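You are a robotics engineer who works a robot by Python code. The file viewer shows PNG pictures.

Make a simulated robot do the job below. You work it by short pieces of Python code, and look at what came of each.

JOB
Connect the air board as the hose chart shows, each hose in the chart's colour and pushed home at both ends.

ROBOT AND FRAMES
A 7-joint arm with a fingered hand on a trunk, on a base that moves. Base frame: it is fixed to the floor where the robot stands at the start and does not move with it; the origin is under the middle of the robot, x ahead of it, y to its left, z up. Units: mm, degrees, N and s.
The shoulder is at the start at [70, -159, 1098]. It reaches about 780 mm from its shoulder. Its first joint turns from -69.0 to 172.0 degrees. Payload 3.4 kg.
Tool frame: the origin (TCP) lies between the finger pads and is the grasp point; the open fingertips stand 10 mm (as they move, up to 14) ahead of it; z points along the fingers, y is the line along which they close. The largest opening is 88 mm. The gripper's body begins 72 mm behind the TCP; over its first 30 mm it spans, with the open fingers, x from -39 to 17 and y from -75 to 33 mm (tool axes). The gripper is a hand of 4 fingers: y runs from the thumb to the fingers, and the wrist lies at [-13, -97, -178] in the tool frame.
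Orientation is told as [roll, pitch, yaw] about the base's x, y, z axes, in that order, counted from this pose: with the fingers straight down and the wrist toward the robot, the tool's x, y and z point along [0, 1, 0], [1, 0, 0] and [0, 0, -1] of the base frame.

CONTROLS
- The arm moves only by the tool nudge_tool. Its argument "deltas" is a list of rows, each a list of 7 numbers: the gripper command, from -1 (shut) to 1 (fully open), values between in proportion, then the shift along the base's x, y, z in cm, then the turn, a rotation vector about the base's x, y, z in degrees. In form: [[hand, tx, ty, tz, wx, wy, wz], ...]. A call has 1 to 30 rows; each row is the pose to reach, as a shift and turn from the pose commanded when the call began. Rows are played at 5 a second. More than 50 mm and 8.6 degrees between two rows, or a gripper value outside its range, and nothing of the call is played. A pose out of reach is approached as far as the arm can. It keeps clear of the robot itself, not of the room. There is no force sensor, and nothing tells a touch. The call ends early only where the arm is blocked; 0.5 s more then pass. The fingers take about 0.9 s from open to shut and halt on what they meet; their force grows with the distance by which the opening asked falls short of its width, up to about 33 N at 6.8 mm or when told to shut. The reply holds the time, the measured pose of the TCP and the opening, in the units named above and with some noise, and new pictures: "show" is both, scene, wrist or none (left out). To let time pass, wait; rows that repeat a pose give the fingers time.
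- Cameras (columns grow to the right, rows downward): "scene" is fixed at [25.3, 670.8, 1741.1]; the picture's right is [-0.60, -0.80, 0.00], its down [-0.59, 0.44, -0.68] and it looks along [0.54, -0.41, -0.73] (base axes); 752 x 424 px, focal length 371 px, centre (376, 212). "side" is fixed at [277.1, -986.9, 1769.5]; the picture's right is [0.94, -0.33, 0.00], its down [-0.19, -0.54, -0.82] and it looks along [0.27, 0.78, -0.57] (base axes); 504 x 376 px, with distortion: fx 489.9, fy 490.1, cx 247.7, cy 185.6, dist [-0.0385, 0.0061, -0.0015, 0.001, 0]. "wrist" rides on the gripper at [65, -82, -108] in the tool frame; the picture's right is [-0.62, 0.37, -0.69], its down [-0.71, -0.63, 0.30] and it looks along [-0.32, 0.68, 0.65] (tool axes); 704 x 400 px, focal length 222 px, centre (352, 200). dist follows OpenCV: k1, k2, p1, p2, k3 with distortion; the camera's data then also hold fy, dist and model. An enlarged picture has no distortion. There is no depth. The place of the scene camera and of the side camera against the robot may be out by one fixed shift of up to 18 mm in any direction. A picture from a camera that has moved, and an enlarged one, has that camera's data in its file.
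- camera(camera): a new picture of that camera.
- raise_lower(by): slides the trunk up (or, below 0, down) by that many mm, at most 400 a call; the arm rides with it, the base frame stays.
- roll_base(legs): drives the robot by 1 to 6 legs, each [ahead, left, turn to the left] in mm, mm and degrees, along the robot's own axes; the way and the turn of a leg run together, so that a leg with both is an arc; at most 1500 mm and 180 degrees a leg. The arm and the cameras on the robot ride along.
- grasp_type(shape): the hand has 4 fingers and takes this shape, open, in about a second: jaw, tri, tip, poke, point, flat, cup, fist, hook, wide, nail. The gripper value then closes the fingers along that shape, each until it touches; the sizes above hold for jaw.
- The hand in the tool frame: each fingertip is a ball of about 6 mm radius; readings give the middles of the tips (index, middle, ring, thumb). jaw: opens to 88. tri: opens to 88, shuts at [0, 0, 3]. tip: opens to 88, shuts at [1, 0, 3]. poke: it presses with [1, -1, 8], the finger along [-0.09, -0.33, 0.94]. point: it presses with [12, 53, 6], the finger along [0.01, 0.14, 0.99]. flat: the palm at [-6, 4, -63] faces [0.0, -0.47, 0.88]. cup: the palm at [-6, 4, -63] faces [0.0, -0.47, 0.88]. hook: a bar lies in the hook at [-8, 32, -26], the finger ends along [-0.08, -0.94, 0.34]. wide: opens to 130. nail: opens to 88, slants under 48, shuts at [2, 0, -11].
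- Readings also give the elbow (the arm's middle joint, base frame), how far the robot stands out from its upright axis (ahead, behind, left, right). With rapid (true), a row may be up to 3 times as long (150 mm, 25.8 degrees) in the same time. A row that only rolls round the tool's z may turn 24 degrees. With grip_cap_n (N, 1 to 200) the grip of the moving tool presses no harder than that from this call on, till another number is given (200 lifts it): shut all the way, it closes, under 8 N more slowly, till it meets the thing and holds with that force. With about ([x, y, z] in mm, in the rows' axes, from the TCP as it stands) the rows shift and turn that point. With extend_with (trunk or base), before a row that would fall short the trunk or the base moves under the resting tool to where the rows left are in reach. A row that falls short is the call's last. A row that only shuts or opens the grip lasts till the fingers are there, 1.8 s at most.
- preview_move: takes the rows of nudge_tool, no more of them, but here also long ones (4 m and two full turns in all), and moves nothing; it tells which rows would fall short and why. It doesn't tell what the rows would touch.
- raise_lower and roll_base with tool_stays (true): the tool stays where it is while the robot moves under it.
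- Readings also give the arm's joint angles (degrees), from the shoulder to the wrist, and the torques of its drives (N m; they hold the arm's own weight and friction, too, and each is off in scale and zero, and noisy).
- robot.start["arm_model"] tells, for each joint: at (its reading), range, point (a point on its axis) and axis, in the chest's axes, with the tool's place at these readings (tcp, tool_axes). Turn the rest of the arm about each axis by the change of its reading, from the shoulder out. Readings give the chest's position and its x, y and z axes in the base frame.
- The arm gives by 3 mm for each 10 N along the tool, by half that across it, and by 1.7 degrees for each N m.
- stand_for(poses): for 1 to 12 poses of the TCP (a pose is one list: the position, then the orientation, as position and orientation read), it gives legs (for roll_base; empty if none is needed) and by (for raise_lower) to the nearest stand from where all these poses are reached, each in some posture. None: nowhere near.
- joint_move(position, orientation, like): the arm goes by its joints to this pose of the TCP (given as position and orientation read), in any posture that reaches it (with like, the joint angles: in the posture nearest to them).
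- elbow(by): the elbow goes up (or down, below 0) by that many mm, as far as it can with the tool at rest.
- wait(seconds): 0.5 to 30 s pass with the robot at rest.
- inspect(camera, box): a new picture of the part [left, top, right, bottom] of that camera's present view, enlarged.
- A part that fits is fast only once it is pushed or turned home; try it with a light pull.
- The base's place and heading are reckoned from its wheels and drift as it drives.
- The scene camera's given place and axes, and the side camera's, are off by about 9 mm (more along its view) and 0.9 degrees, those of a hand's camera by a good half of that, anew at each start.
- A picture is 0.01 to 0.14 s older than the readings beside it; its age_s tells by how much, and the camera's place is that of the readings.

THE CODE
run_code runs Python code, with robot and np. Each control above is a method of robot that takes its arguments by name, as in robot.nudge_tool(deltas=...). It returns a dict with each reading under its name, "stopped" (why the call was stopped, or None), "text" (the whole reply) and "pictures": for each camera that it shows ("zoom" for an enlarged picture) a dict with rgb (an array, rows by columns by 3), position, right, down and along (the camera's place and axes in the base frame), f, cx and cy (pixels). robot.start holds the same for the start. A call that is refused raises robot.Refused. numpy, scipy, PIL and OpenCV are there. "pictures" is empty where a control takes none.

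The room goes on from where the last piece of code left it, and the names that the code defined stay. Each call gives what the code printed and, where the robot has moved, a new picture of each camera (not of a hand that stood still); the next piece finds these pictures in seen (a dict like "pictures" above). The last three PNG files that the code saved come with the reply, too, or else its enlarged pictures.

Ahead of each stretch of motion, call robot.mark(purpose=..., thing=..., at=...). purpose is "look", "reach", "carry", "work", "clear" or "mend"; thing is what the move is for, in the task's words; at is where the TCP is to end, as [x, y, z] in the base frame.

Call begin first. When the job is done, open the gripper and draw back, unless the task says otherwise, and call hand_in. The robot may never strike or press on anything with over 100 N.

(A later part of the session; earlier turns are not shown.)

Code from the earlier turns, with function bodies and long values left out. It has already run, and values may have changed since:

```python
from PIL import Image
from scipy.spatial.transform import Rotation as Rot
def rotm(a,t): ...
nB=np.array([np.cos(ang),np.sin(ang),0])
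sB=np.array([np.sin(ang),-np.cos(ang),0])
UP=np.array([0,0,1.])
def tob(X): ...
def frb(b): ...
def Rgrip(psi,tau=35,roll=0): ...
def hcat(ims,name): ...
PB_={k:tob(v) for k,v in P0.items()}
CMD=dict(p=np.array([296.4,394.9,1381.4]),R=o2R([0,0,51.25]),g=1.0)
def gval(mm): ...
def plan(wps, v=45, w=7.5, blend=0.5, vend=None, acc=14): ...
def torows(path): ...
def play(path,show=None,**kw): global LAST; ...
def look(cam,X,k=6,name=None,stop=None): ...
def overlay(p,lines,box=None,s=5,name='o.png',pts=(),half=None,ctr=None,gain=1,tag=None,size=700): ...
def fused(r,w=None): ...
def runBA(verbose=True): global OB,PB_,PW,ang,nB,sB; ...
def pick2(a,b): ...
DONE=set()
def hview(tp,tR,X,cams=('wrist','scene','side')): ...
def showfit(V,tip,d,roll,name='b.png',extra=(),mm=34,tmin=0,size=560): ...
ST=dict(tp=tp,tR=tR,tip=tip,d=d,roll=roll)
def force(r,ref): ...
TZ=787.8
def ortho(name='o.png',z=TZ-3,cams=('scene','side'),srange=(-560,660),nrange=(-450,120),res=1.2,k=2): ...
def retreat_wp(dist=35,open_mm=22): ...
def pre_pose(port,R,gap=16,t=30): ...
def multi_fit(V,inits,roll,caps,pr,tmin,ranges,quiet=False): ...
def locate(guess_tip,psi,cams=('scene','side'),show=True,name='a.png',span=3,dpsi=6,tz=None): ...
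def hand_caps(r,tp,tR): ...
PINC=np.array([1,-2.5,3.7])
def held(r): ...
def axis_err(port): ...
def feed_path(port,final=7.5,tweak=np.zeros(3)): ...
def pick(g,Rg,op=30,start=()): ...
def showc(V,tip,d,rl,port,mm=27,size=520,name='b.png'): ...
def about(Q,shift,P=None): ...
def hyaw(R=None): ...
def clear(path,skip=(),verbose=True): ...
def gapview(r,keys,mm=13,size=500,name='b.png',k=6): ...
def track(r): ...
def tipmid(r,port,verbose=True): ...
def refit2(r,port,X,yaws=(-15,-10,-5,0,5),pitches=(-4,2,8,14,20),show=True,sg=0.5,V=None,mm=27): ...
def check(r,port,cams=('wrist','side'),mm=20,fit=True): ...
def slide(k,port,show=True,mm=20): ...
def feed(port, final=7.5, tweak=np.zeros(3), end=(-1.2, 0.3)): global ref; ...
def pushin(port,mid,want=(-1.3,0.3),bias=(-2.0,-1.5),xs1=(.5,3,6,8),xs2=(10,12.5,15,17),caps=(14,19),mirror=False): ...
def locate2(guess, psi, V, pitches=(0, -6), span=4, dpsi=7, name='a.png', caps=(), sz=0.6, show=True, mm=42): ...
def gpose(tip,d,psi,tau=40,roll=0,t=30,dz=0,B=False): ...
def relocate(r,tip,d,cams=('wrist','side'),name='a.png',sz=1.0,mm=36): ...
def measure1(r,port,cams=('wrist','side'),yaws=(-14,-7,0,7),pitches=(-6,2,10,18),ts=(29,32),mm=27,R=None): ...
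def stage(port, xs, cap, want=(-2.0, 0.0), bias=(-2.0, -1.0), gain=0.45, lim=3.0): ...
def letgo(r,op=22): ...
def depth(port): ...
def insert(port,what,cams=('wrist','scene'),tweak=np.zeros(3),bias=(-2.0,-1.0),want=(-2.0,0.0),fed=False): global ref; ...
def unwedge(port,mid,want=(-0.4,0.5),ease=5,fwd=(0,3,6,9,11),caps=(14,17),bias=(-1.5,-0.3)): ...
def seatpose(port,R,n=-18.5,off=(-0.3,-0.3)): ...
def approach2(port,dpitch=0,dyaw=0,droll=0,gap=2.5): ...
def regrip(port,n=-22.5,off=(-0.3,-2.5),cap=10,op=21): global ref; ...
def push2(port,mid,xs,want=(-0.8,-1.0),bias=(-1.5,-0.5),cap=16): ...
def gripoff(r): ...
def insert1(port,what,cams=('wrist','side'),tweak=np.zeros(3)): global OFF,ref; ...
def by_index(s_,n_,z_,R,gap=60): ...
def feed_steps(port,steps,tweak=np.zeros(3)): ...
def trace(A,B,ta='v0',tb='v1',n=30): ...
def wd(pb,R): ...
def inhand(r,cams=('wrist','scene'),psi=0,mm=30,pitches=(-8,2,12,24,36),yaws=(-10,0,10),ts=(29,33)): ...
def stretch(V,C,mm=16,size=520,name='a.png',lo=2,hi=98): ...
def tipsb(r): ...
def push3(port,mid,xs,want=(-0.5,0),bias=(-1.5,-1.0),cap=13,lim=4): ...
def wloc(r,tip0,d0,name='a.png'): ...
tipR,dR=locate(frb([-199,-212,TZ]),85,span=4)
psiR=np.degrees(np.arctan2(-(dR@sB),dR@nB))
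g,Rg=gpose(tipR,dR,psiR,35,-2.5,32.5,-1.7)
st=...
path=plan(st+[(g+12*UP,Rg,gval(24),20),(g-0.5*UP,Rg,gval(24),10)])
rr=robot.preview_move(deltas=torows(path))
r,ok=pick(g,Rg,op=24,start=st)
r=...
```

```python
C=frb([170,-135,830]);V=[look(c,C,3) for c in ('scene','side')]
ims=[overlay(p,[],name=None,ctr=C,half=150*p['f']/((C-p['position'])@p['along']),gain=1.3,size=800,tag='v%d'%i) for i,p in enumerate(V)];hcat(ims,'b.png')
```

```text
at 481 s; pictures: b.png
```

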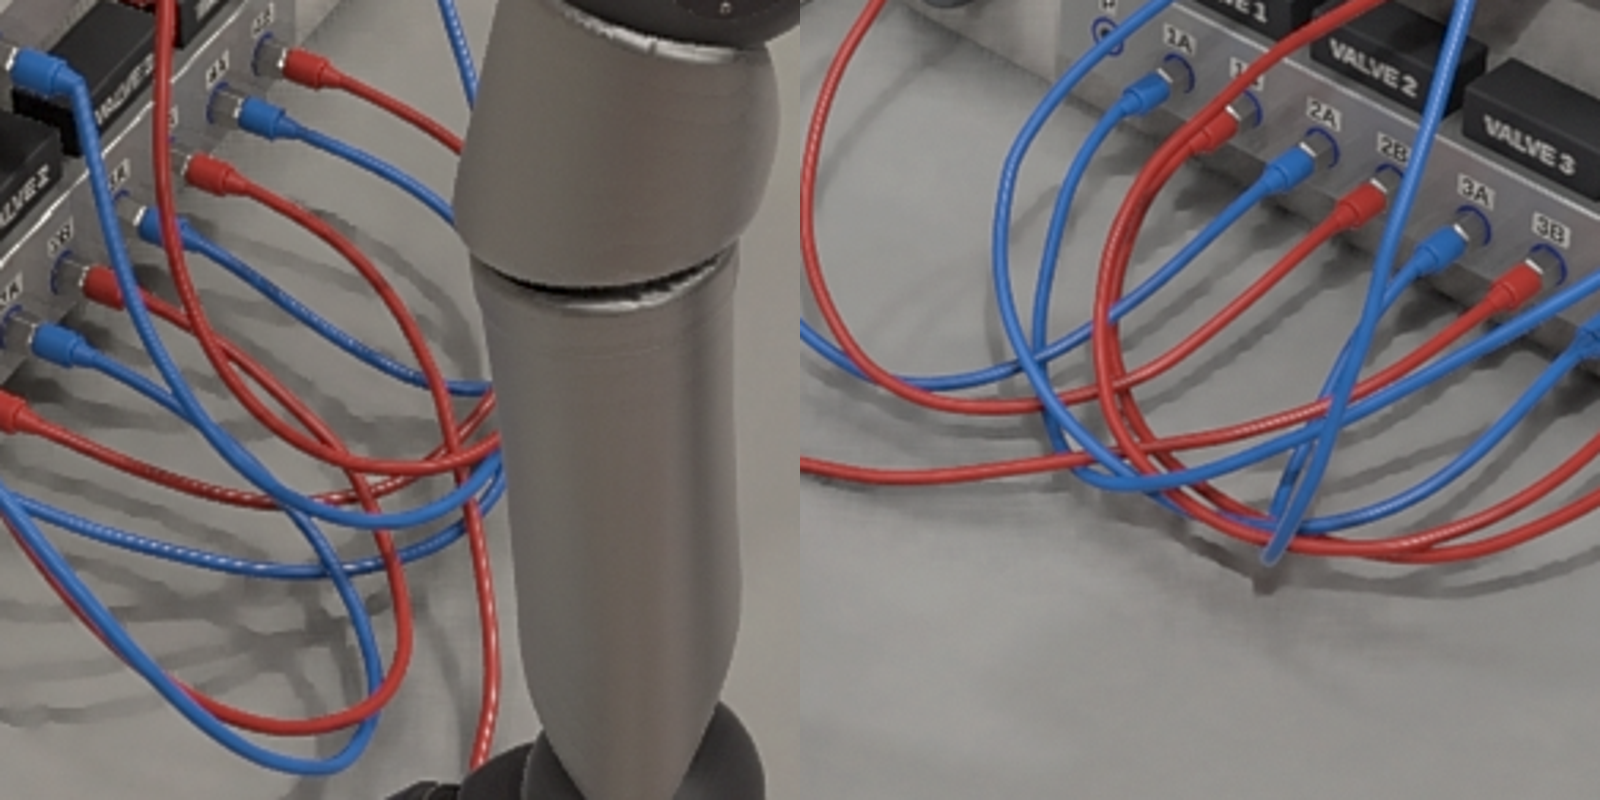

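```python
Rp=Rgrip(0,34,-7);pp=pre_pose('DS',Rp,18,31.5)
w=[(frb([-55,-205,900]),Rgrip(50,35,-4),-1),(frb([22,-145,1025]),Rgrip(12,34,-6),-1),(frb([28,-92,1080]),Rp,-1),(pp,Rp,-1,18)]
path=plan(w,v=27,w=6.5);print([round(wd(tob(p),R)) for p,R,_ in path]);m=clear(path);rr=robot.preview_move(deltas=torows(path));print(len(path),rr['text'])
if m>12 and 'every row is in reach' in rr['text']:
    r=play(path,grip_cap_n=11);print(r['fingertips'][0],r['fingertips'][3],held(r))
    measure1(r,'DS',cams=('wrist','scene','side'));o=gripoff(r)
```

```text
[335, 321, 306, 293, 283, 277, 274, 277, 283, 293, 306, 324, 347, 372, 395, 412, 424, 429]
clear [('table', (np.float64(47.7), 'kn5', 0)), ('door', (np.float64(56.3), 'ix', 17)), ('board', (np.float64(91.8), 'ix', 17)), ('plugGS', (np.float64(105.9), 'kn5', 17))]
18 every row is in reach
fingertips at the last pose, as now bent (base frame): [[813.0, 250.0, 1083.0], [775.0, 249.0, 1117.0], [761.0, 244.0, 1114.0], [805.0, 269.0, 1081.0]]
t 485.1 tcp [  29.74  -54.09 1083.4 ] err [ 0.62 -1.7  -0.46] [ 0.05  0.13 -0.05] gap 7.0 q [144   7  13  95 107  74 -11] elbow [  74. -355. 1372.] chest z 1161.0
[0.9, 8.6, 3.3] [2.2, -12.1, 2.9] True
ports [('DS', 0.5), ('P', 0.2)] corr [ 0.06 -0.39 -0.09] res 0.2
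plug tip [  25.68  -24.17 1100.81] yaw 5.5 pitch 38.6 roll -3 inliers [54, 14, 14] of [55, 16, 17]
plug tip [  25.58  -24.22 1100.93] yaw 5.6 pitch 38.8 roll -2 inliers [52, 15, 13] of [55, 18, 16]
t 32.6 off [0.11 0.48 1.23] radial-10.8 [-0.23  0.01  0.86] tau 34.0 | tip - port (s,n,z) [ -1.27 -24.17  19.74]
axis - fingertip middle (s,z) [-0.1  -1.41] t 32.0
at 485 s; pictures: scene, wrist, side, b.png
```

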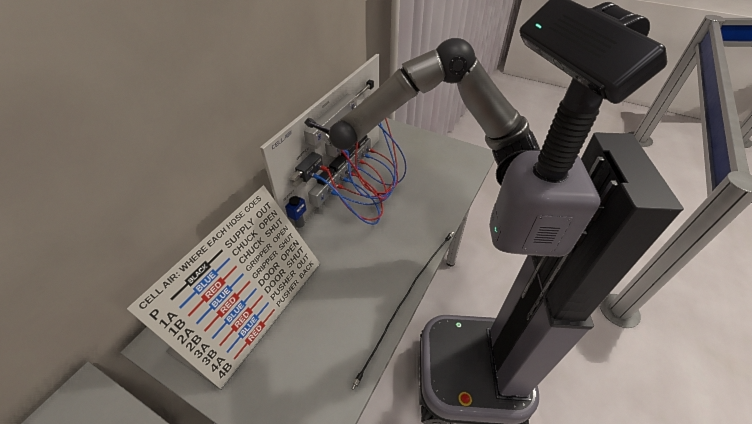

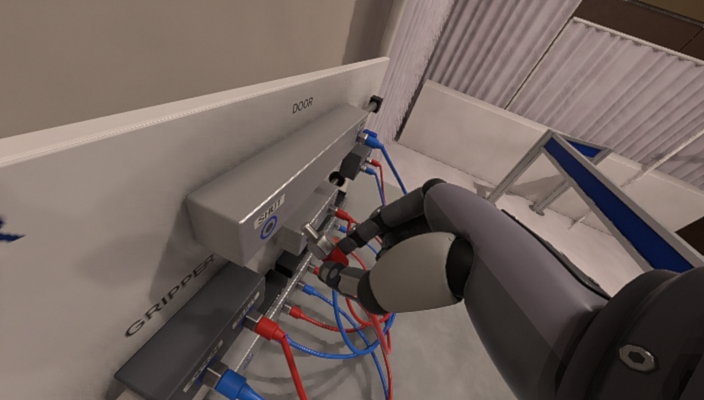

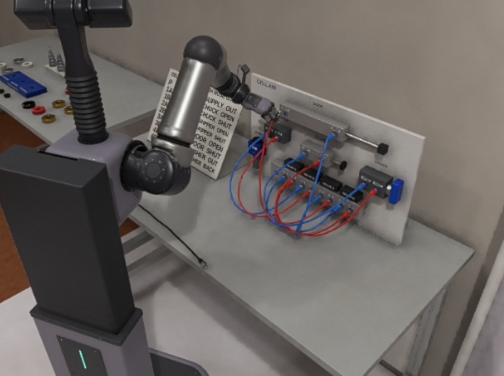

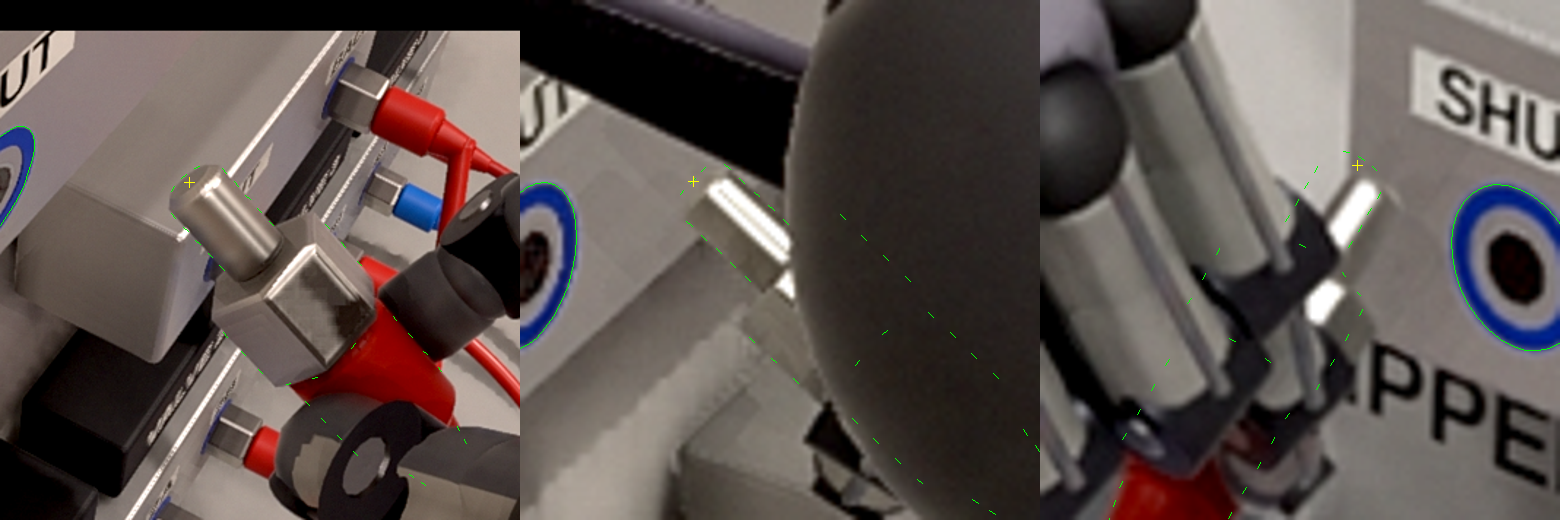

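```python
X,e=pick2(('v0',188,184),('v2',1378-1040,186));print(tob(X),e)
refit2(r,'DS',X,yaws=(-8,-3,3,8),pitches=(26,32,38),sg=1.0);o=gripoff(r)
```

```text
[  27.48  -23.24 1098.58] [0.24205966206556703, 0.24205966206516735]
plug tip [  27.19  -24.54 1098.37] yaw 2.5 pitch 35.9 roll -3 inliers [48, 20, 15] of [52, 20, 15]
plug tip [  27.22  -23.53 1098.98] yaw 2.7 pitch 36.1 roll -2 inliers [53, 15, 15] of [54, 17, 21]
t 30.8 off [0.03 0.6  1.46] radial-10.8 [0.5  0.37 1.62] tau 34.0 | tip - port (s,n,z) [  0.24 -24.54  17.31]
axis - fingertip middle (s,z) [ 0.07 -1.65] t 30.2
at 485 s; pictures: b.png
```

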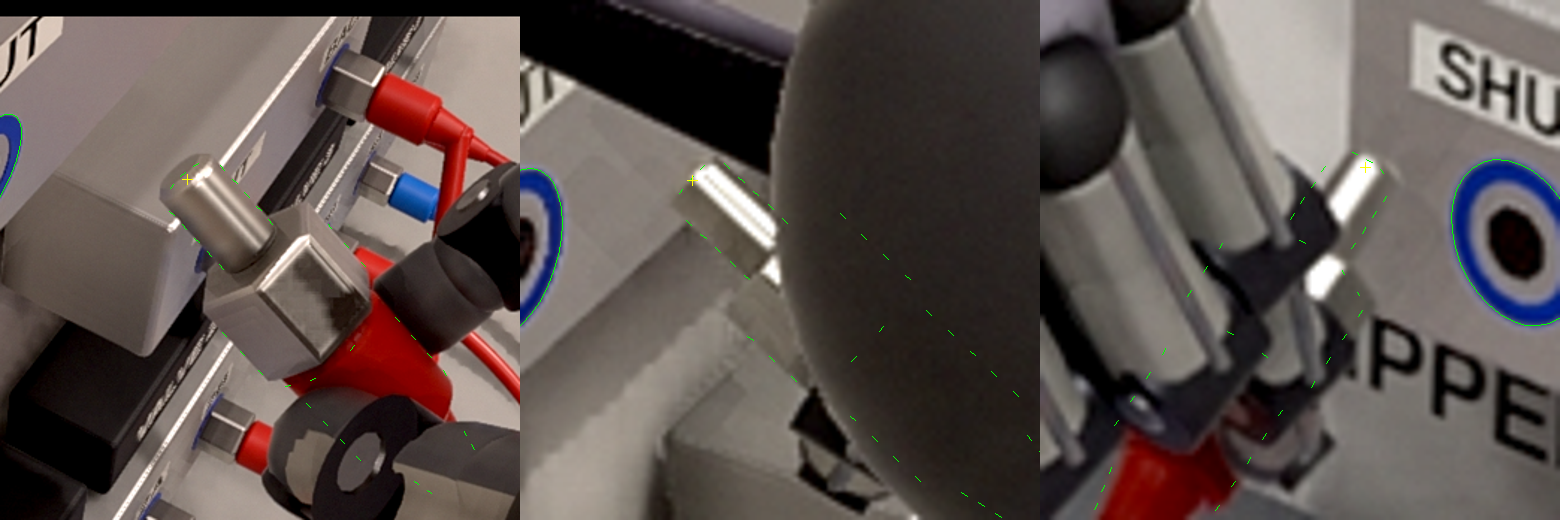

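```python
C=frb([110,-100,940]);V=[look(c,C,2.4) for c in ('scene','side')]
ims=[overlay(p,[],name=None,ctr=C,half=190*p['f']/((C-p['position'])@p['along']),gain=1.3,size=800,tag='w%d'%i) for i,p in enumerate(V)];hcat(ims,'a.png')
for tau in (20,12,5,0):
    R_=Rgrip(0,tau,-7);p_=pre_pose('DS',R_,-14,30);print(tau,end=' ');clear([(p_,R_,-1)])
    rr=robot.preview_move(deltas=torows([(pre_pose('DS',R_,18,30),R_,-1),(p_,R_,-1)]));print(rr['text'].split('\n')[0])
```

```text
20 clear [('door', (np.float64(16.8), 'ix', 0)), ('board', (np.float64(50.2), 'ix', 0)), ('grip', (np.float64(91.8), 'kn1', 0)), ('plugGS', (np.float64(106.1), 'kn5', 0))]
every row is in reach
12 clear [('door', (np.float64(12.9), 'ix', 0)), ('board', (np.float64(44.2), 'cam', 0)), ('grip', (np.float64(92.7), 'kn1', 0)), ('plugGS', (np.float64(110.5), 'kn5', 0))]
every row is in reach
5 clear [('door', (np.float64(9.5), 'ix', 0)), ('board', (np.float64(37.3), 'cam', 0)), ('grip', (np.float64(93.1), 'kn1', 0)), ('plugGS', (np.float64(112.7), 'kn1', 0))]
every row is in reach
0 clear [('door', (np.float64(7.1), 'ix', 0)), ('board', (np.float64(31.6), 'cam', 0)), ('grip', (np.float64(93.2), 'kn1', 0)), ('plugGS', (np.float64(113.6), 'kn1', 0))]
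every row is in reach
at 485 s; pictures: scene, wrist, side, a.png
```

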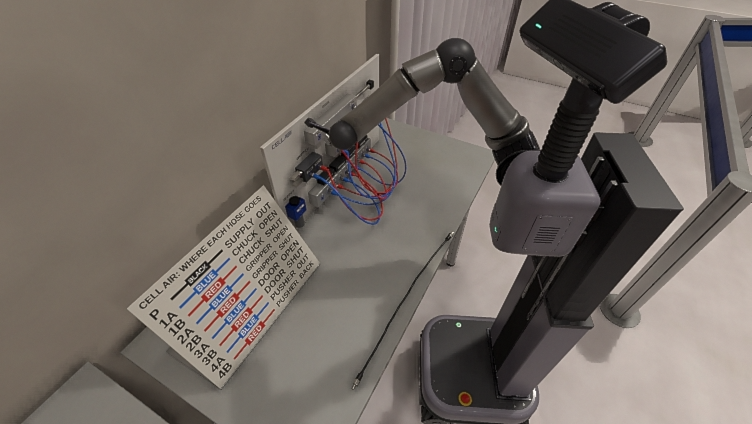

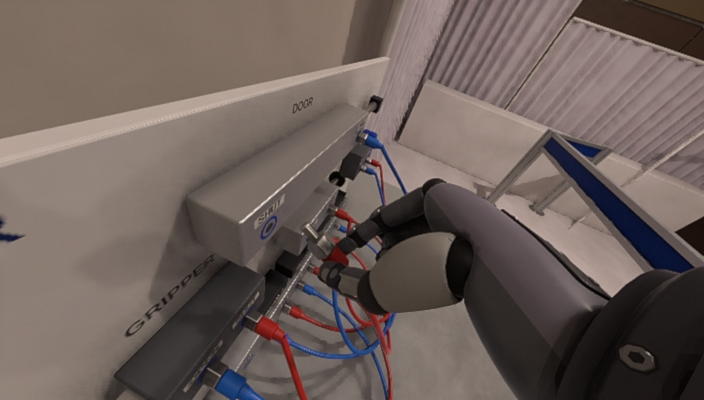

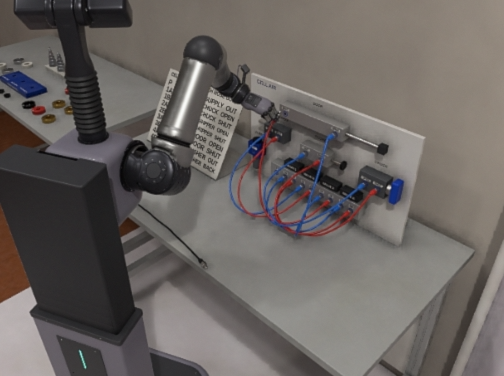

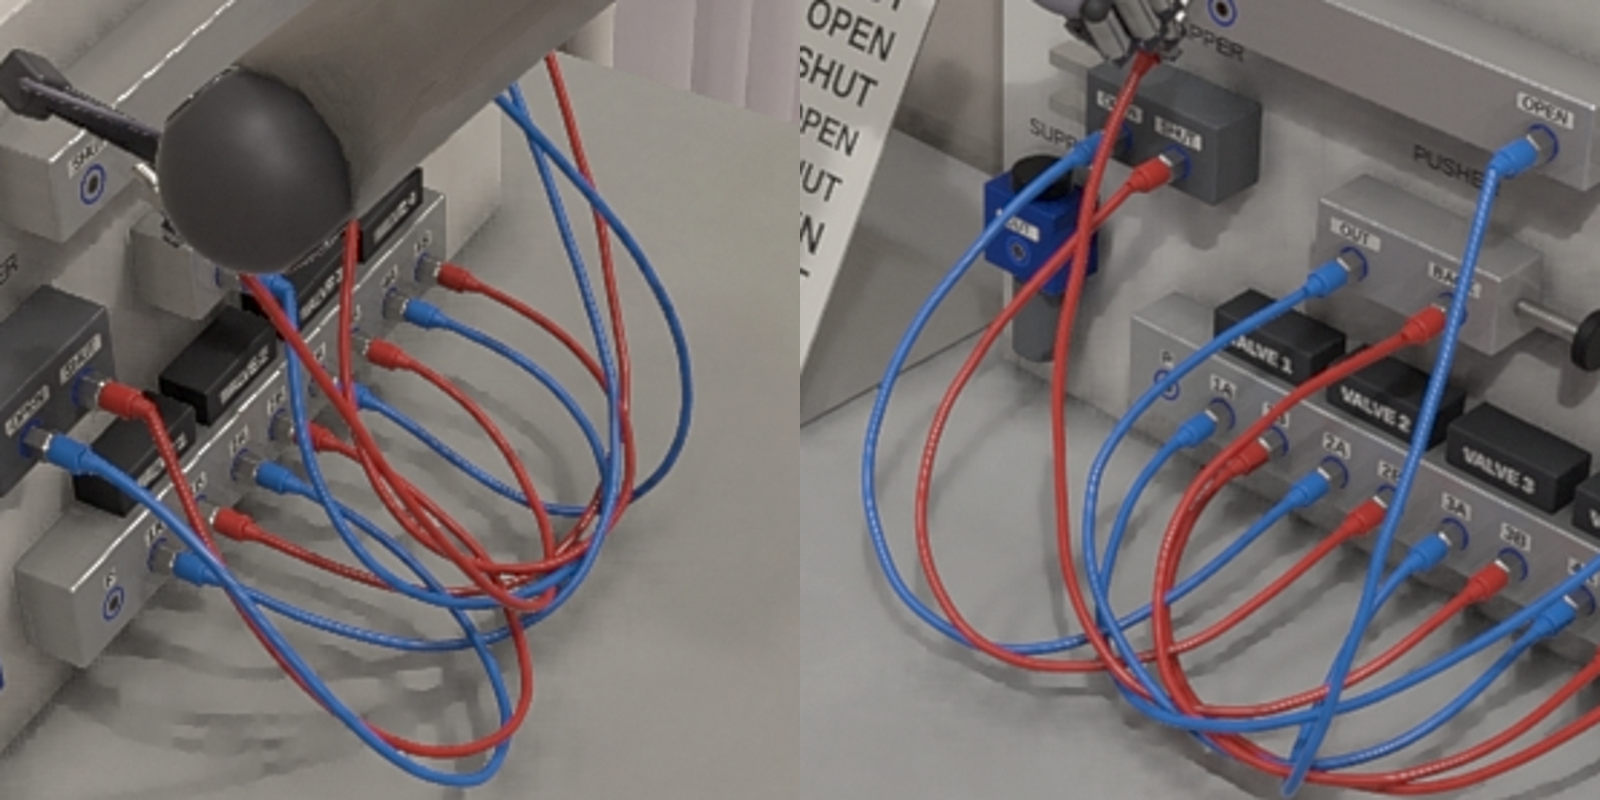

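```python
R_=Rgrip(-1,9,-7);p_=pre_pose('DS',R_,14,30)
path=[(CMD['p'],CMD['R'],-1)]+plan([(p_,R_,-1)],v=10,w=5);clear(path)
r=play(path,grip_cap_n=17);print(r['fingertips'][0],r['fingertips'][3],held(r))
measure1(r,'DS',cams=('wrist','side'),pitches=(5,12,20,28,36),yaws=(-7,0,7),ts=(28,31));o=gripoff(r)
```

```text
clear [('door', (np.float64(37.5), 'ix', 8)), ('board', (np.float64(47.6), 'cam', 8)), ('grip', (np.float64(104.3), 'kn1', 8)), ('plugGS', (np.float64(105.9), 'kn5', 0))]
t 487.8 tcp [  28.61  -46.19 1082.9 ] err [-0.37 -0.59 -1.94] [-0.13  0.05 -0.15] gap 6.3 q [133  11  18  68 120  93 -42] elbow [  76. -315. 1327.] chest z 1159.2
[1.9, 9.0, 4.4] [3.2, -11.9, 3.2] True
ports [] corr [0. 0. 0.] res -1.0
plug tip [  29.03  -13.82 1090.72] yaw -1.8 pitch 23.2 roll -2 inliers [54, 31] of [55, 31]
plug tip [  29.22  -13.84 1090.5 ] yaw -2.2 pitch 23.0 roll -2 inliers [54, 27] of [55, 29]
t 32.7 off [0.59 1.4  2.71] radial-10.8 [0.36 0.24 1.2 ] tau 8.9 | tip - port (s,n,z) [  2.08 -13.82   9.65]
axis - fingertip middle (s,z) [ 0.72 -2.05] t 31.1
at 488 s; pictures: scene, wrist, side, b.png
```

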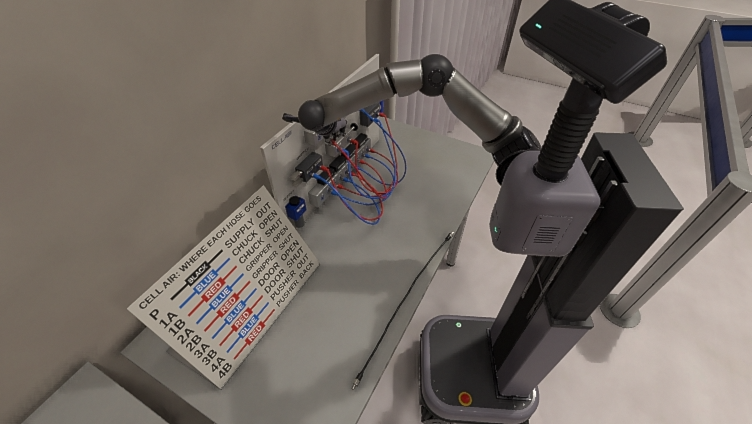

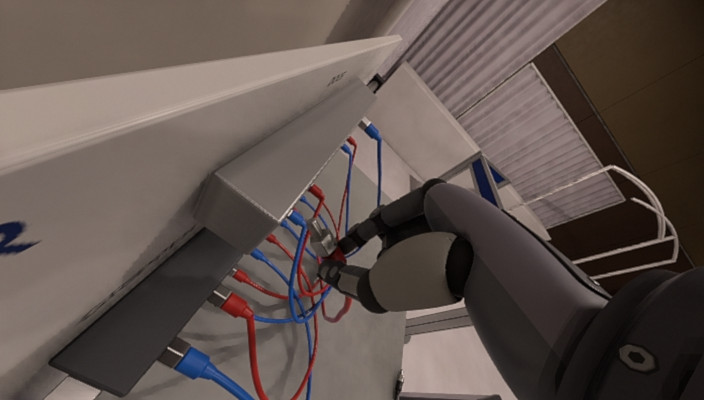

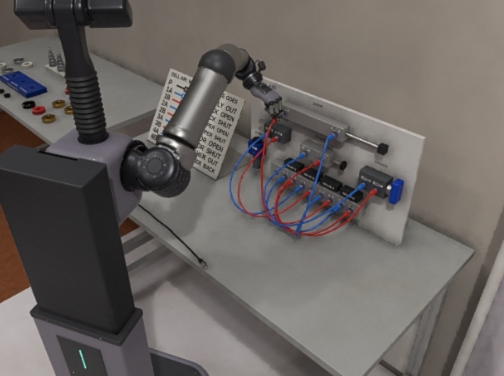

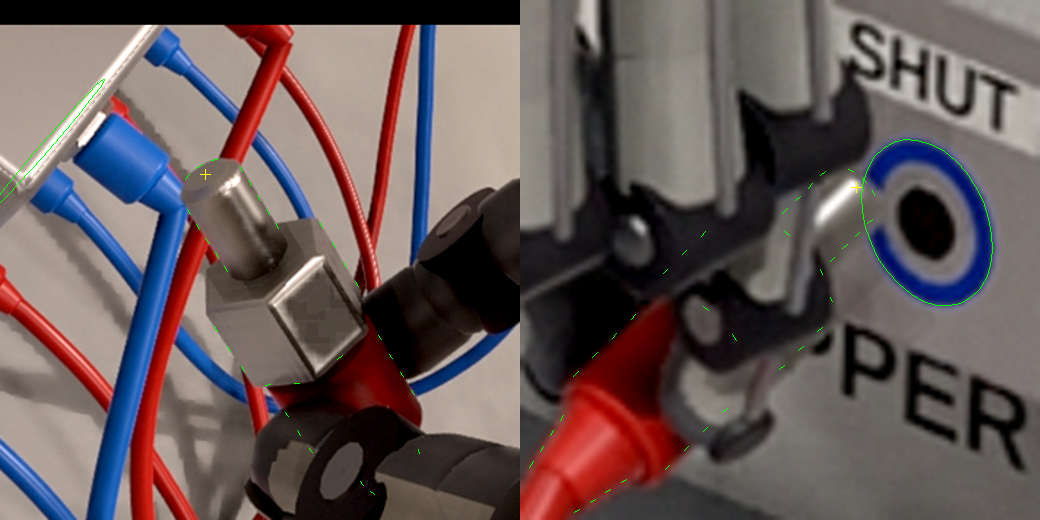

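```python
robot.mark(purpose='work',thing='push red plug into DOOR SHUT',at=[float(x) for x in pre_pose('DS',CMD['R'],-12,31)])
r=approach2('DS',dpitch=-5,dyaw=0,gap=3.0); check(r,'DS',cams=('wrist','scene','side'))
```

```text
clear [('door', (np.float64(7.1), 'ix', 3)), ('board', (np.float64(28.2), 'cam', 3)), ('grip', (np.float64(86.1), 'kn1', 3)), ('plugGS', (np.float64(104.7), 'kn1', 2))]
t 488.9 tcp [  25.51  -37.98 1075.7 ] err [-1.3  -2.73 -1.36] [-0.11 -0.09 -0.15] gap 6.2 q [127  10  18  59 121  97 -49] elbow [  68. -304. 1308.] chest z 1159.2
tracked [ 0.16 -3.47 -1.02] [0.27 0.14]
plug tip [  28.65   -3.66 1079.89] yaw -4.3 pitch 18.2 roll -2 inliers [36, 25, 35] of [42, 27, 39]
plug tip [  28.65   -3.67 1079.89] yaw -4.2 pitch 18.2 roll -3 inliers [36, 23, 36] of [42, 27, 40]
fitted  [ 1.7  -3.66 -1.17] [1.97 0.04]
at 489 s; pictures: scene, wrist, side, b.png
```

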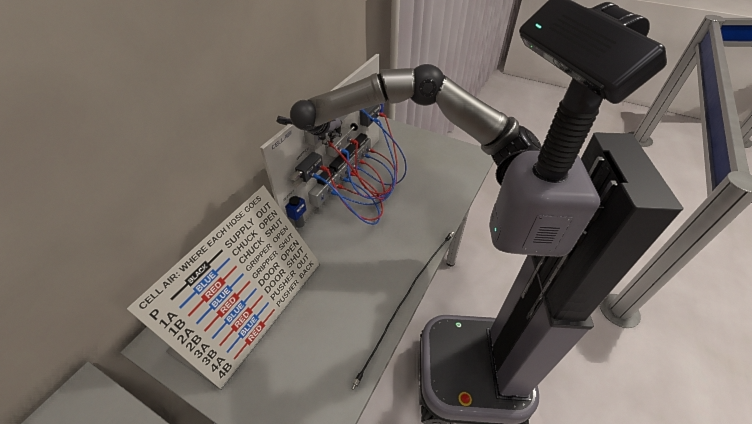

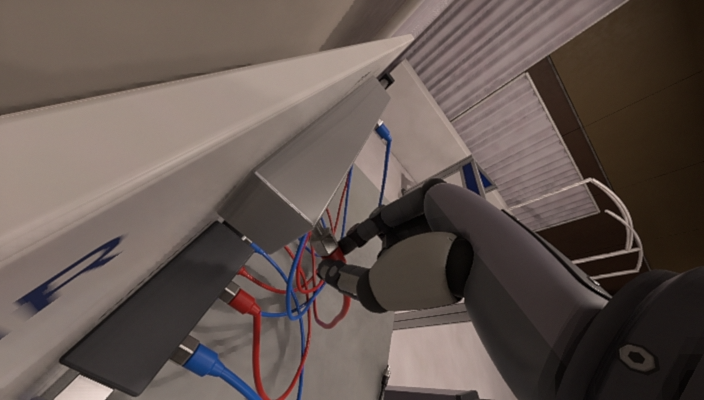

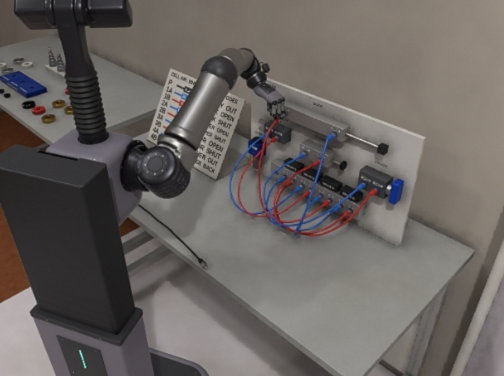

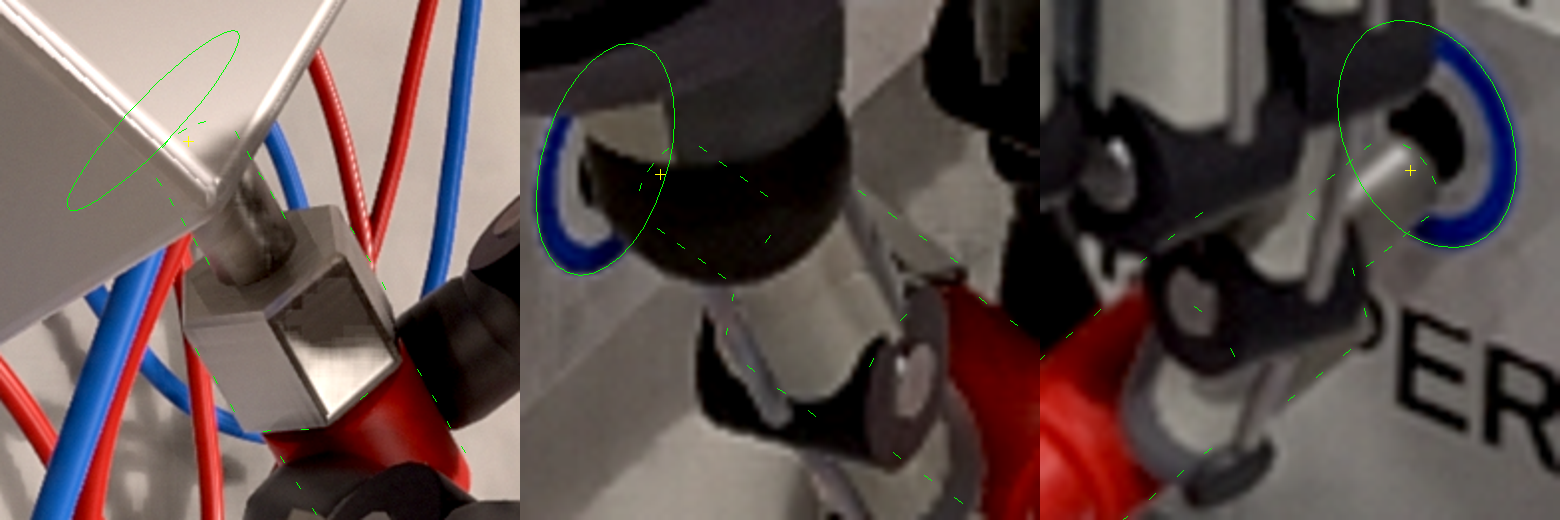

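```python
def avgpose(r,n=8):
    T=[];Rs=[]
    for i in range(n):
        w0=robot.camera(camera='wrist')['pictures']['wrist'];tp,tR=fused(r,w0);T.append(tp);Rs.append(tR)
    return np.mean(T,0),Rot.from_matrix(np.array(Rs)).mean().as_matrix(),np.std(T,0)
tp,tR,sd=avgpose(r);print(tob(tp),sd,tob(ST['tp']),tob(CMD['p']))
out=[]
for key in ('GS','GO','DO'):
    V=hview(tp,tR,PW[key]-22*nB,('wrist',));t0=PW[key]+12*nB
    pr=lambda t,d:np.r_[(t-t0)/2.0,(d-nB)/0.012]
    t_,d_,rl_=multi_fit(V,[(t0+a*sB+b*nB,nB) for a in(-1,1) for b in(-1,1)],None,(),pr,14,(1.6,1.0,.6),quiet=True)
    u=(t0-V[0]['position']);u/=np.linalg.norm(u);e_=t_-t0;e_-=u*(e_@u);print(key,np.round([e_@sB,e_@nB,e_[2]],2));showfit(V,t_,d_,rl_,'k%s.png'%key,size=330,mm=30,tmin=14)
hcat([Image.open('k%s.png'%k) for k in ('GS','GO','DO')],'a.png')
import os;[os.remove('k%s.png'%k) for k in ('GS','GO','DO')]
```

```text
[  26.24  -36.9  1075.82] [0. 0. 0.] [  26.38  -36.49 1076.13] [  26.8   -35.25 1077.06]
GS [-0.89 -0.38 -0.26]
GO [-0.92 -0.3  -0.09]
DO [-0.1   0.04 -0.28]
at 489 s; pictures: a.png
```

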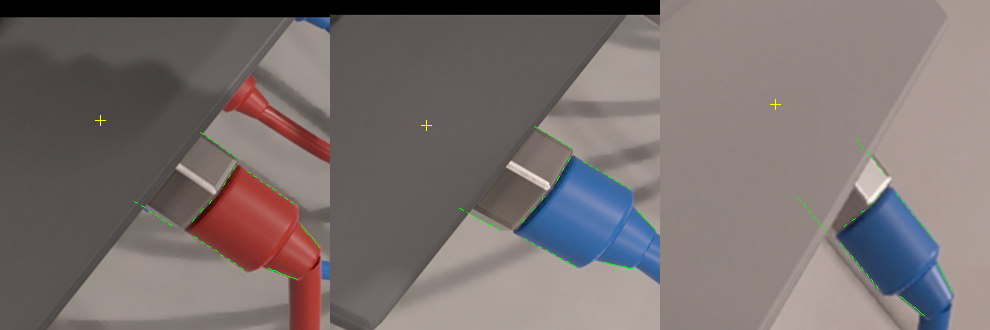

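```python
tp2=tp+0.75*sB+0.35*nB+0.2*UP
V=hview(tp2,tR,ST['tip']-12*ST['d'],('wrist','side'));X=ST['tip'].copy();d0=ST['d'].copy()
pr=lambda t,d:np.r_[(t-X)/1.5,(d-d0)/0.06]
tip,d,rl=multi_fit(V,[(X+x*d0+y*sB,d0) for x in(-.7,0,.7) for y in(-1.5,0,1)],ST['roll'],hand_caps(r,tp2,tR),pr,0,(1.2,.8,.5,.4))
ST.update(tp=tp2,tR=tR,tip=tip,d=d,roll=rl,V=V);print(tob(tip)-PB_['DS'],axis_err('DS'));o=gripoff(r);showc(V,tip,d,rl,'DS',mm=17,size=750)
```

```text
plug tip [  29.17   -3.58 1080.08] yaw -5.0 pitch 18.5 roll -3 inliers [44, 35] of [45, 38]
plug tip [  29.31   -3.3  1080.08] yaw -5.1 pitch 18.5 roll -6 inliers [41, 38] of [45, 40]
[ 2.22 -3.58 -0.99] [2.53 0.21]
axis - fingertip middle (s,z) [ 0.06 -2.96] t 31.0
at 489 s; pictures: b.png
```

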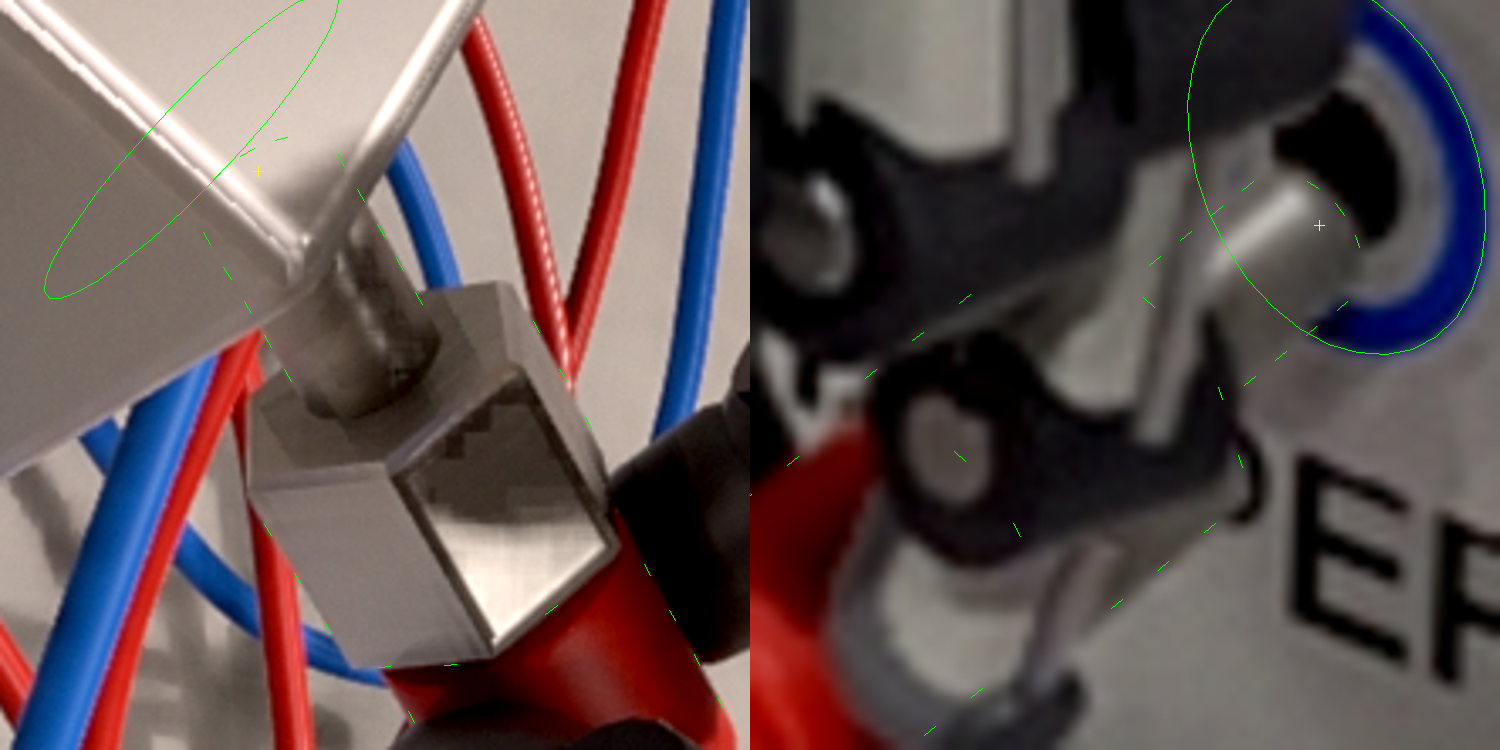

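```python
ref=dict(r);fp=feed_path('DS',final=9.0,tweak=0.25*sB);print([np.round(tob(p)-tob(CMD['p']),1) for p,_,_ in fp])
r=play(fp[:3]);print('F',force(r,ref),r['fingertips'][0],r['fingertips'][3])
track(r);V=hview(ST['tp']+0.6*sB+0.3*nB,ST['tR'],PW['DS']-10*nB,('wrist','side'));print(tob(ST['tip'])-PB_['DS']);showc(V,ST['tip'],ST['d'],ST['roll'],'DS',mm=17,size=750)
```

```text
[array([-2.1,  1.7,  0.4]), array([-1.9,  4.1,  1.1]), array([-1.8,  5.9,  1.8]), array([-0.9,  6. ,  5. ]), array([-0.2,  6.5,  7.9]), array([ 0.5,  7.8, 10.4]), array([ 0.7, 10.8, 11.4])]
t 489.9 tcp [  25.24  -32.62 1078.8 ] err [ 0.2  -3.32 -0.04] [-0.11 -0.09 -0.25] gap 6.2 q [126  10  18  56 121  98 -50] elbow [  64. -300. 1302.] chest z 1159.2
F [0.07 1.34 0.28] [1.0, 8.9, 2.4] [4.0, -10.5, 3.4]
[0.06 0.87 1.13]
at 490 s; pictures: scene, wrist, side, b.png
```

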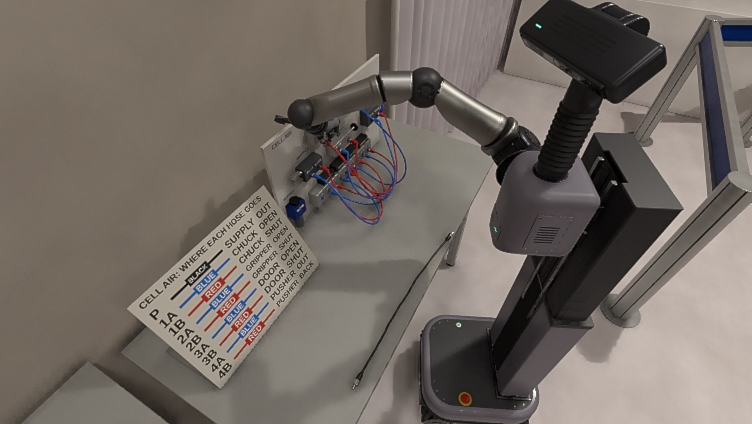

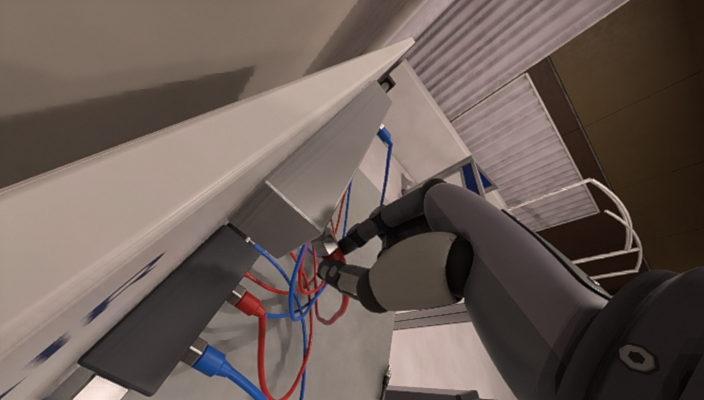

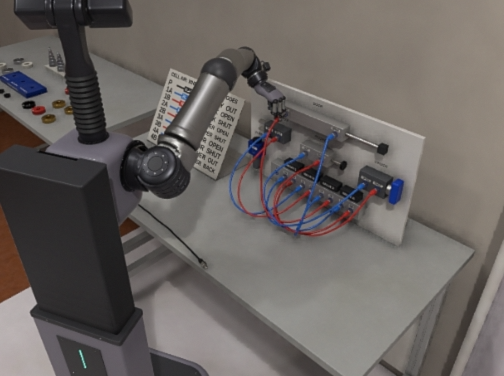

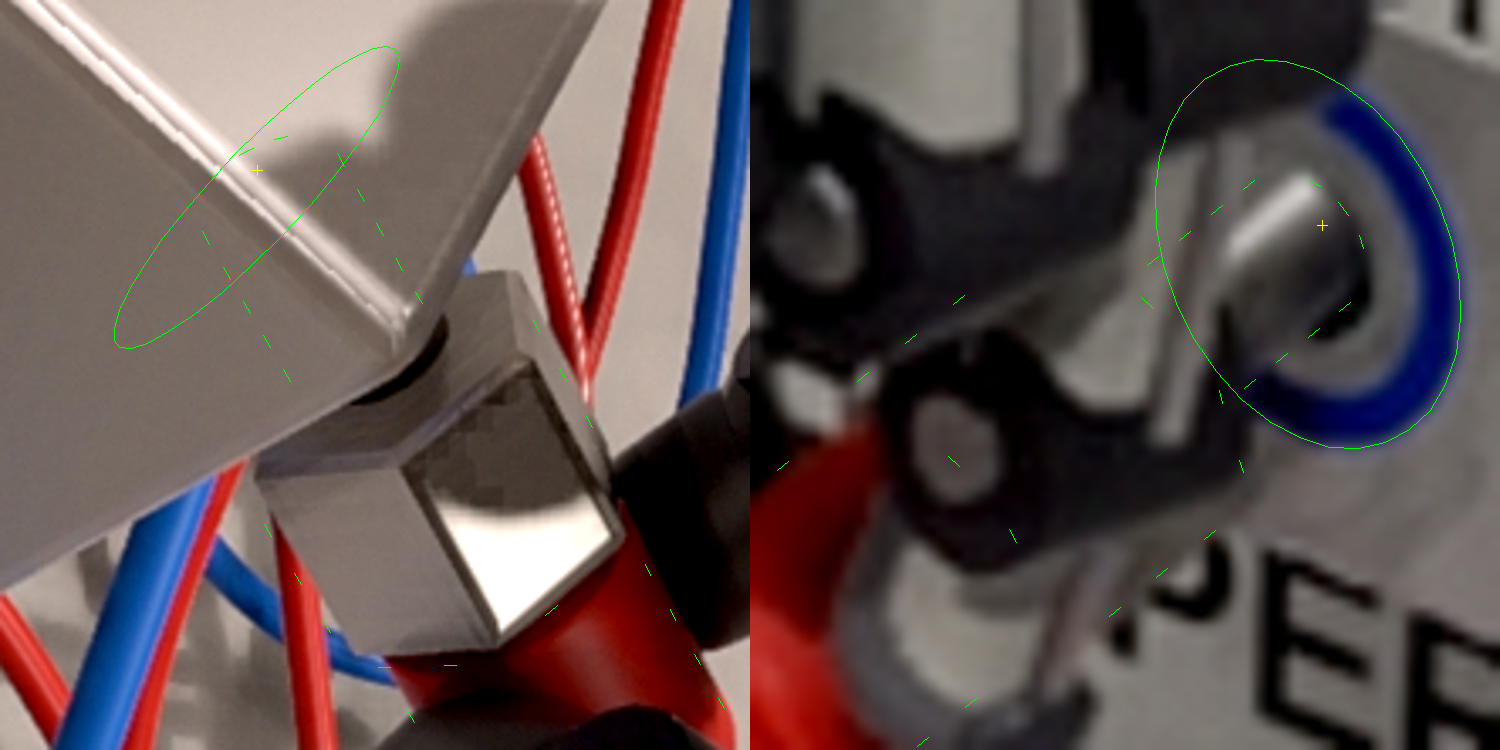

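```python
def camfix(tp,tR,keys=('GS','GO')):
    E=[]
    for key in keys:
        V=hview(tp,tR,PW[key]-22*nB,('wrist',));t0=PW[key]+12*nB
        pr=lambda t,d:np.r_[(t-t0)/2.0,(d-nB)/0.012]
        t_,d_,rl_=multi_fit(V,[(t0+a*sB+b*nB,nB) for a in(-1,1) for b in(-1,1)],None,(),pr,14,(1.6,1.0,.6),quiet=True)
        u=(t0-V[0]['position']);u/=np.linalg.norm(u);e_=t_-t0;e_-=u*(e_@u);E.append(e_)
    e_=np.mean(E,0);print('cam fix',np.round([-e_@sB,-e_@nB,-e_[2]],2));return tp-0.85*e_
def refit_ds(r,tmin=3,dz=(0,),sg=1.5,pis=(0,)):
    track(r);w0=robot.camera(camera='wrist')['pictures']['wrist'];tp,tR=fused(r,w0);tp=camfix(tp,tR)
    V=hview(tp,tR,PW['DS']-12*nB,('wrist','side'));X=ST['tip'].copy();d0=ST['d'].copy();m=tp+tR@PINC
    pr=lambda t,d:np.r_[(t-X)/sg,(d-d0)/0.12]
    ini=[]
    for a in pis:
        Q=rotm(sB,np.radians(a))
        for x in(-.8,.8): ini.append((m+Q@(X-m)+x*d0,Q@d0))
    tip,d,rl=multi_fit(V,ini,ST['roll'],hand_caps(r,tp,tR),pr,tmin,(1.2,.8,.5,.4))
    ST.update(tp=tp,tR=tR,tip=tip,d=d,roll=rl,V=V);print(tob(tip)-PB_['DS'],'axis at face',axis_err('DS'));o=gripoff(r);showc(V,tip,d,rl,'DS',mm=19,size=750)
refit_ds(r,pis=(-2,0,3))
```

```text
Traceback (most recent call last):
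  File "code24", line 8, in fixc
    q=camfix(p,CAL[kind])
  File "code283", line 4, in camfix
    V=hview(tp,tR,PW[key]-22*nB,('wrist',));t0=PW[key]+12*nB
  File "code41", line 107, in hview
    w=fixc(wristpic(Z['c_f'],tp,tR),'wrist');w.update(f=222.4,cx=352,cy=200);V.append(fixc(wristpic(zoom_at('wrist',proj(w,X),4),tp,tR),'wrist'))
           ~~~~~~~~^^^^^^^^^^^^^^^^
  File "code26", line 6, in wristpic
    q=dict(p);q['position']=tp+tR@MP;q['right'],q['down'],q['along']=(tR@MR).T;return q
                               ~~^~~
ValueError: matmul: Input operand 1 has a mismatch in its core dimension 0, with gufunc signature (n?,k),(k,m?)->(n?,m?) (size 3 is different from 6)
at 490 s; pictures: none, as the robot has not moved
```

```python
import linecache,re
posefix=camfix
def camfix(p,c6):
    Rc=np.array([p['right'],p['down'],p['along']]).T;u_,_,v_=np.linalg.svd(Rc);Rc=u_@v_
    q=dict(p);q['position']=p['position']+Rc@c6[:3];Rc=Rc@Rot.from_rotvec(np.radians(c6[3:])).as_matrix();q['right'],q['down'],q['along']=Rc.T;return q
def refit_ds(r,tmin=3,sg=1.5,pis=(0,)):
    track(r);w0=robot.camera(camera='wrist')['pictures']['wrist'];tp,tR=fused(r,w0);tp=posefix(tp,tR)
    V=hview(tp,tR,PW['DS']-12*nB,('wrist','side'));X=ST['tip'].copy();d0=ST['d'].copy();m=tp+tR@PINC
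    pr=lambda t,d:np.r_[(t-X)/sg,(d-d0)/0.12]
    ini=[]
    for a in pis:
        Q=rotm(sB,np.radians(a))
        for x in(-.8,.8): ini.append((m+Q@(X-m)+x*d0,Q@d0))
    tip,d,rl=multi_fit(V,ini,ST['roll'],hand_caps(r,tp,tR),pr,tmin,(1.2,.8,.5,.4))
    ST.update(tp=tp,tR=tR,tip=tip,d=d,roll=rl,V=V);print(tob(tip)-PB_['DS'],'axis at face',axis_err('DS'));o=gripoff(r);showc(V,tip,d,rl,'DS',mm=19,size=750)
refit_ds(r,pis=(-2,0,3))
```

```text
cam fix [ 0.24  0.87 -0.05]
plug tip [  26.18    1.54 1083.53] yaw -3.0 pitch 20.9 roll -3 inliers [27, 29] of [30, 30]
plug tip [  26.15    1.55 1083.57] yaw -2.9 pitch 20.9 roll -3 inliers [27, 29] of [30, 30]
[-0.77  1.54  2.47] axis at face [-0.85  1.88]
axis - fingertip middle (s,z) [ 0.07 -2.88] t 31.2
at 490 s; pictures: b.png
```

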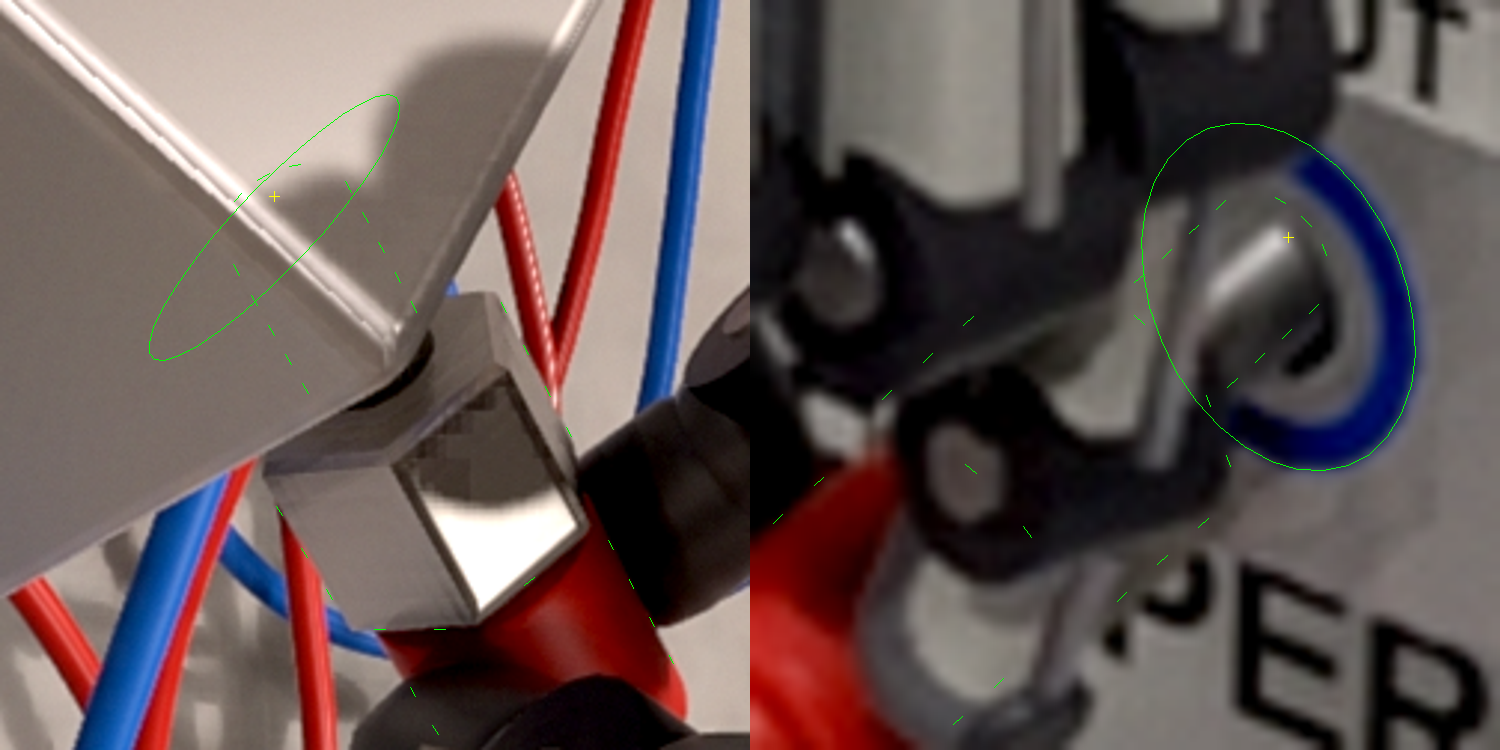

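```python
c=CMD['p'].copy();sh=0.7*sB-1.9*UP
robot.mark(purpose='mend',thing='red plug on the lip of DOOR SHUT',at=[float(x) for x in c+sh])
r=play([(c-2.2*nB-0.6*UP,CMD['R'],-1),(c-2.0*nB+sh-0.3*UP,CMD['R'],-1),(c-0.3*nB+sh,CMD['R'],-1),(c+1.2*nB+sh+0.2*UP,CMD['R'],-1)]);print('F',force(r,ref),r['fingertips'][0],r['fingertips'][3])
refit_ds(r,pis=(-2,0,3))
```

```text
t 491.3 tcp [  25.36  -30.11 1075.5 ] err [-0.38 -2.01 -1.64] [-0.11 -0.09 -0.15] gap 6.6 q [125  10  18  55 121  98 -51] elbow [  61. -298. 1300.] chest z 1159.2
F [-0.28  1.22  0.1 ] [0.8, 4.6, 2.7] [2.6, -7.9, 2.3]
cam fix [1.12 0.78 0.15]
plug tip [  25.22    5.2  1080.71] yaw 0.5 pitch 18.1 roll -11 inliers [17, 19] of [20, 20]
plug tip [  28.42    2.34 1083.58] yaw -7.2 pitch 25.8 roll -1 inliers [16, 15] of [20, 18]
[-1.73  5.2  -0.35] axis at face [-1.68 -2.05]
axis - fingertip middle (s,z) [ 0.46 -3.33] t 33.0
at 493 s; pictures: scene, wrist, side, b.png
```

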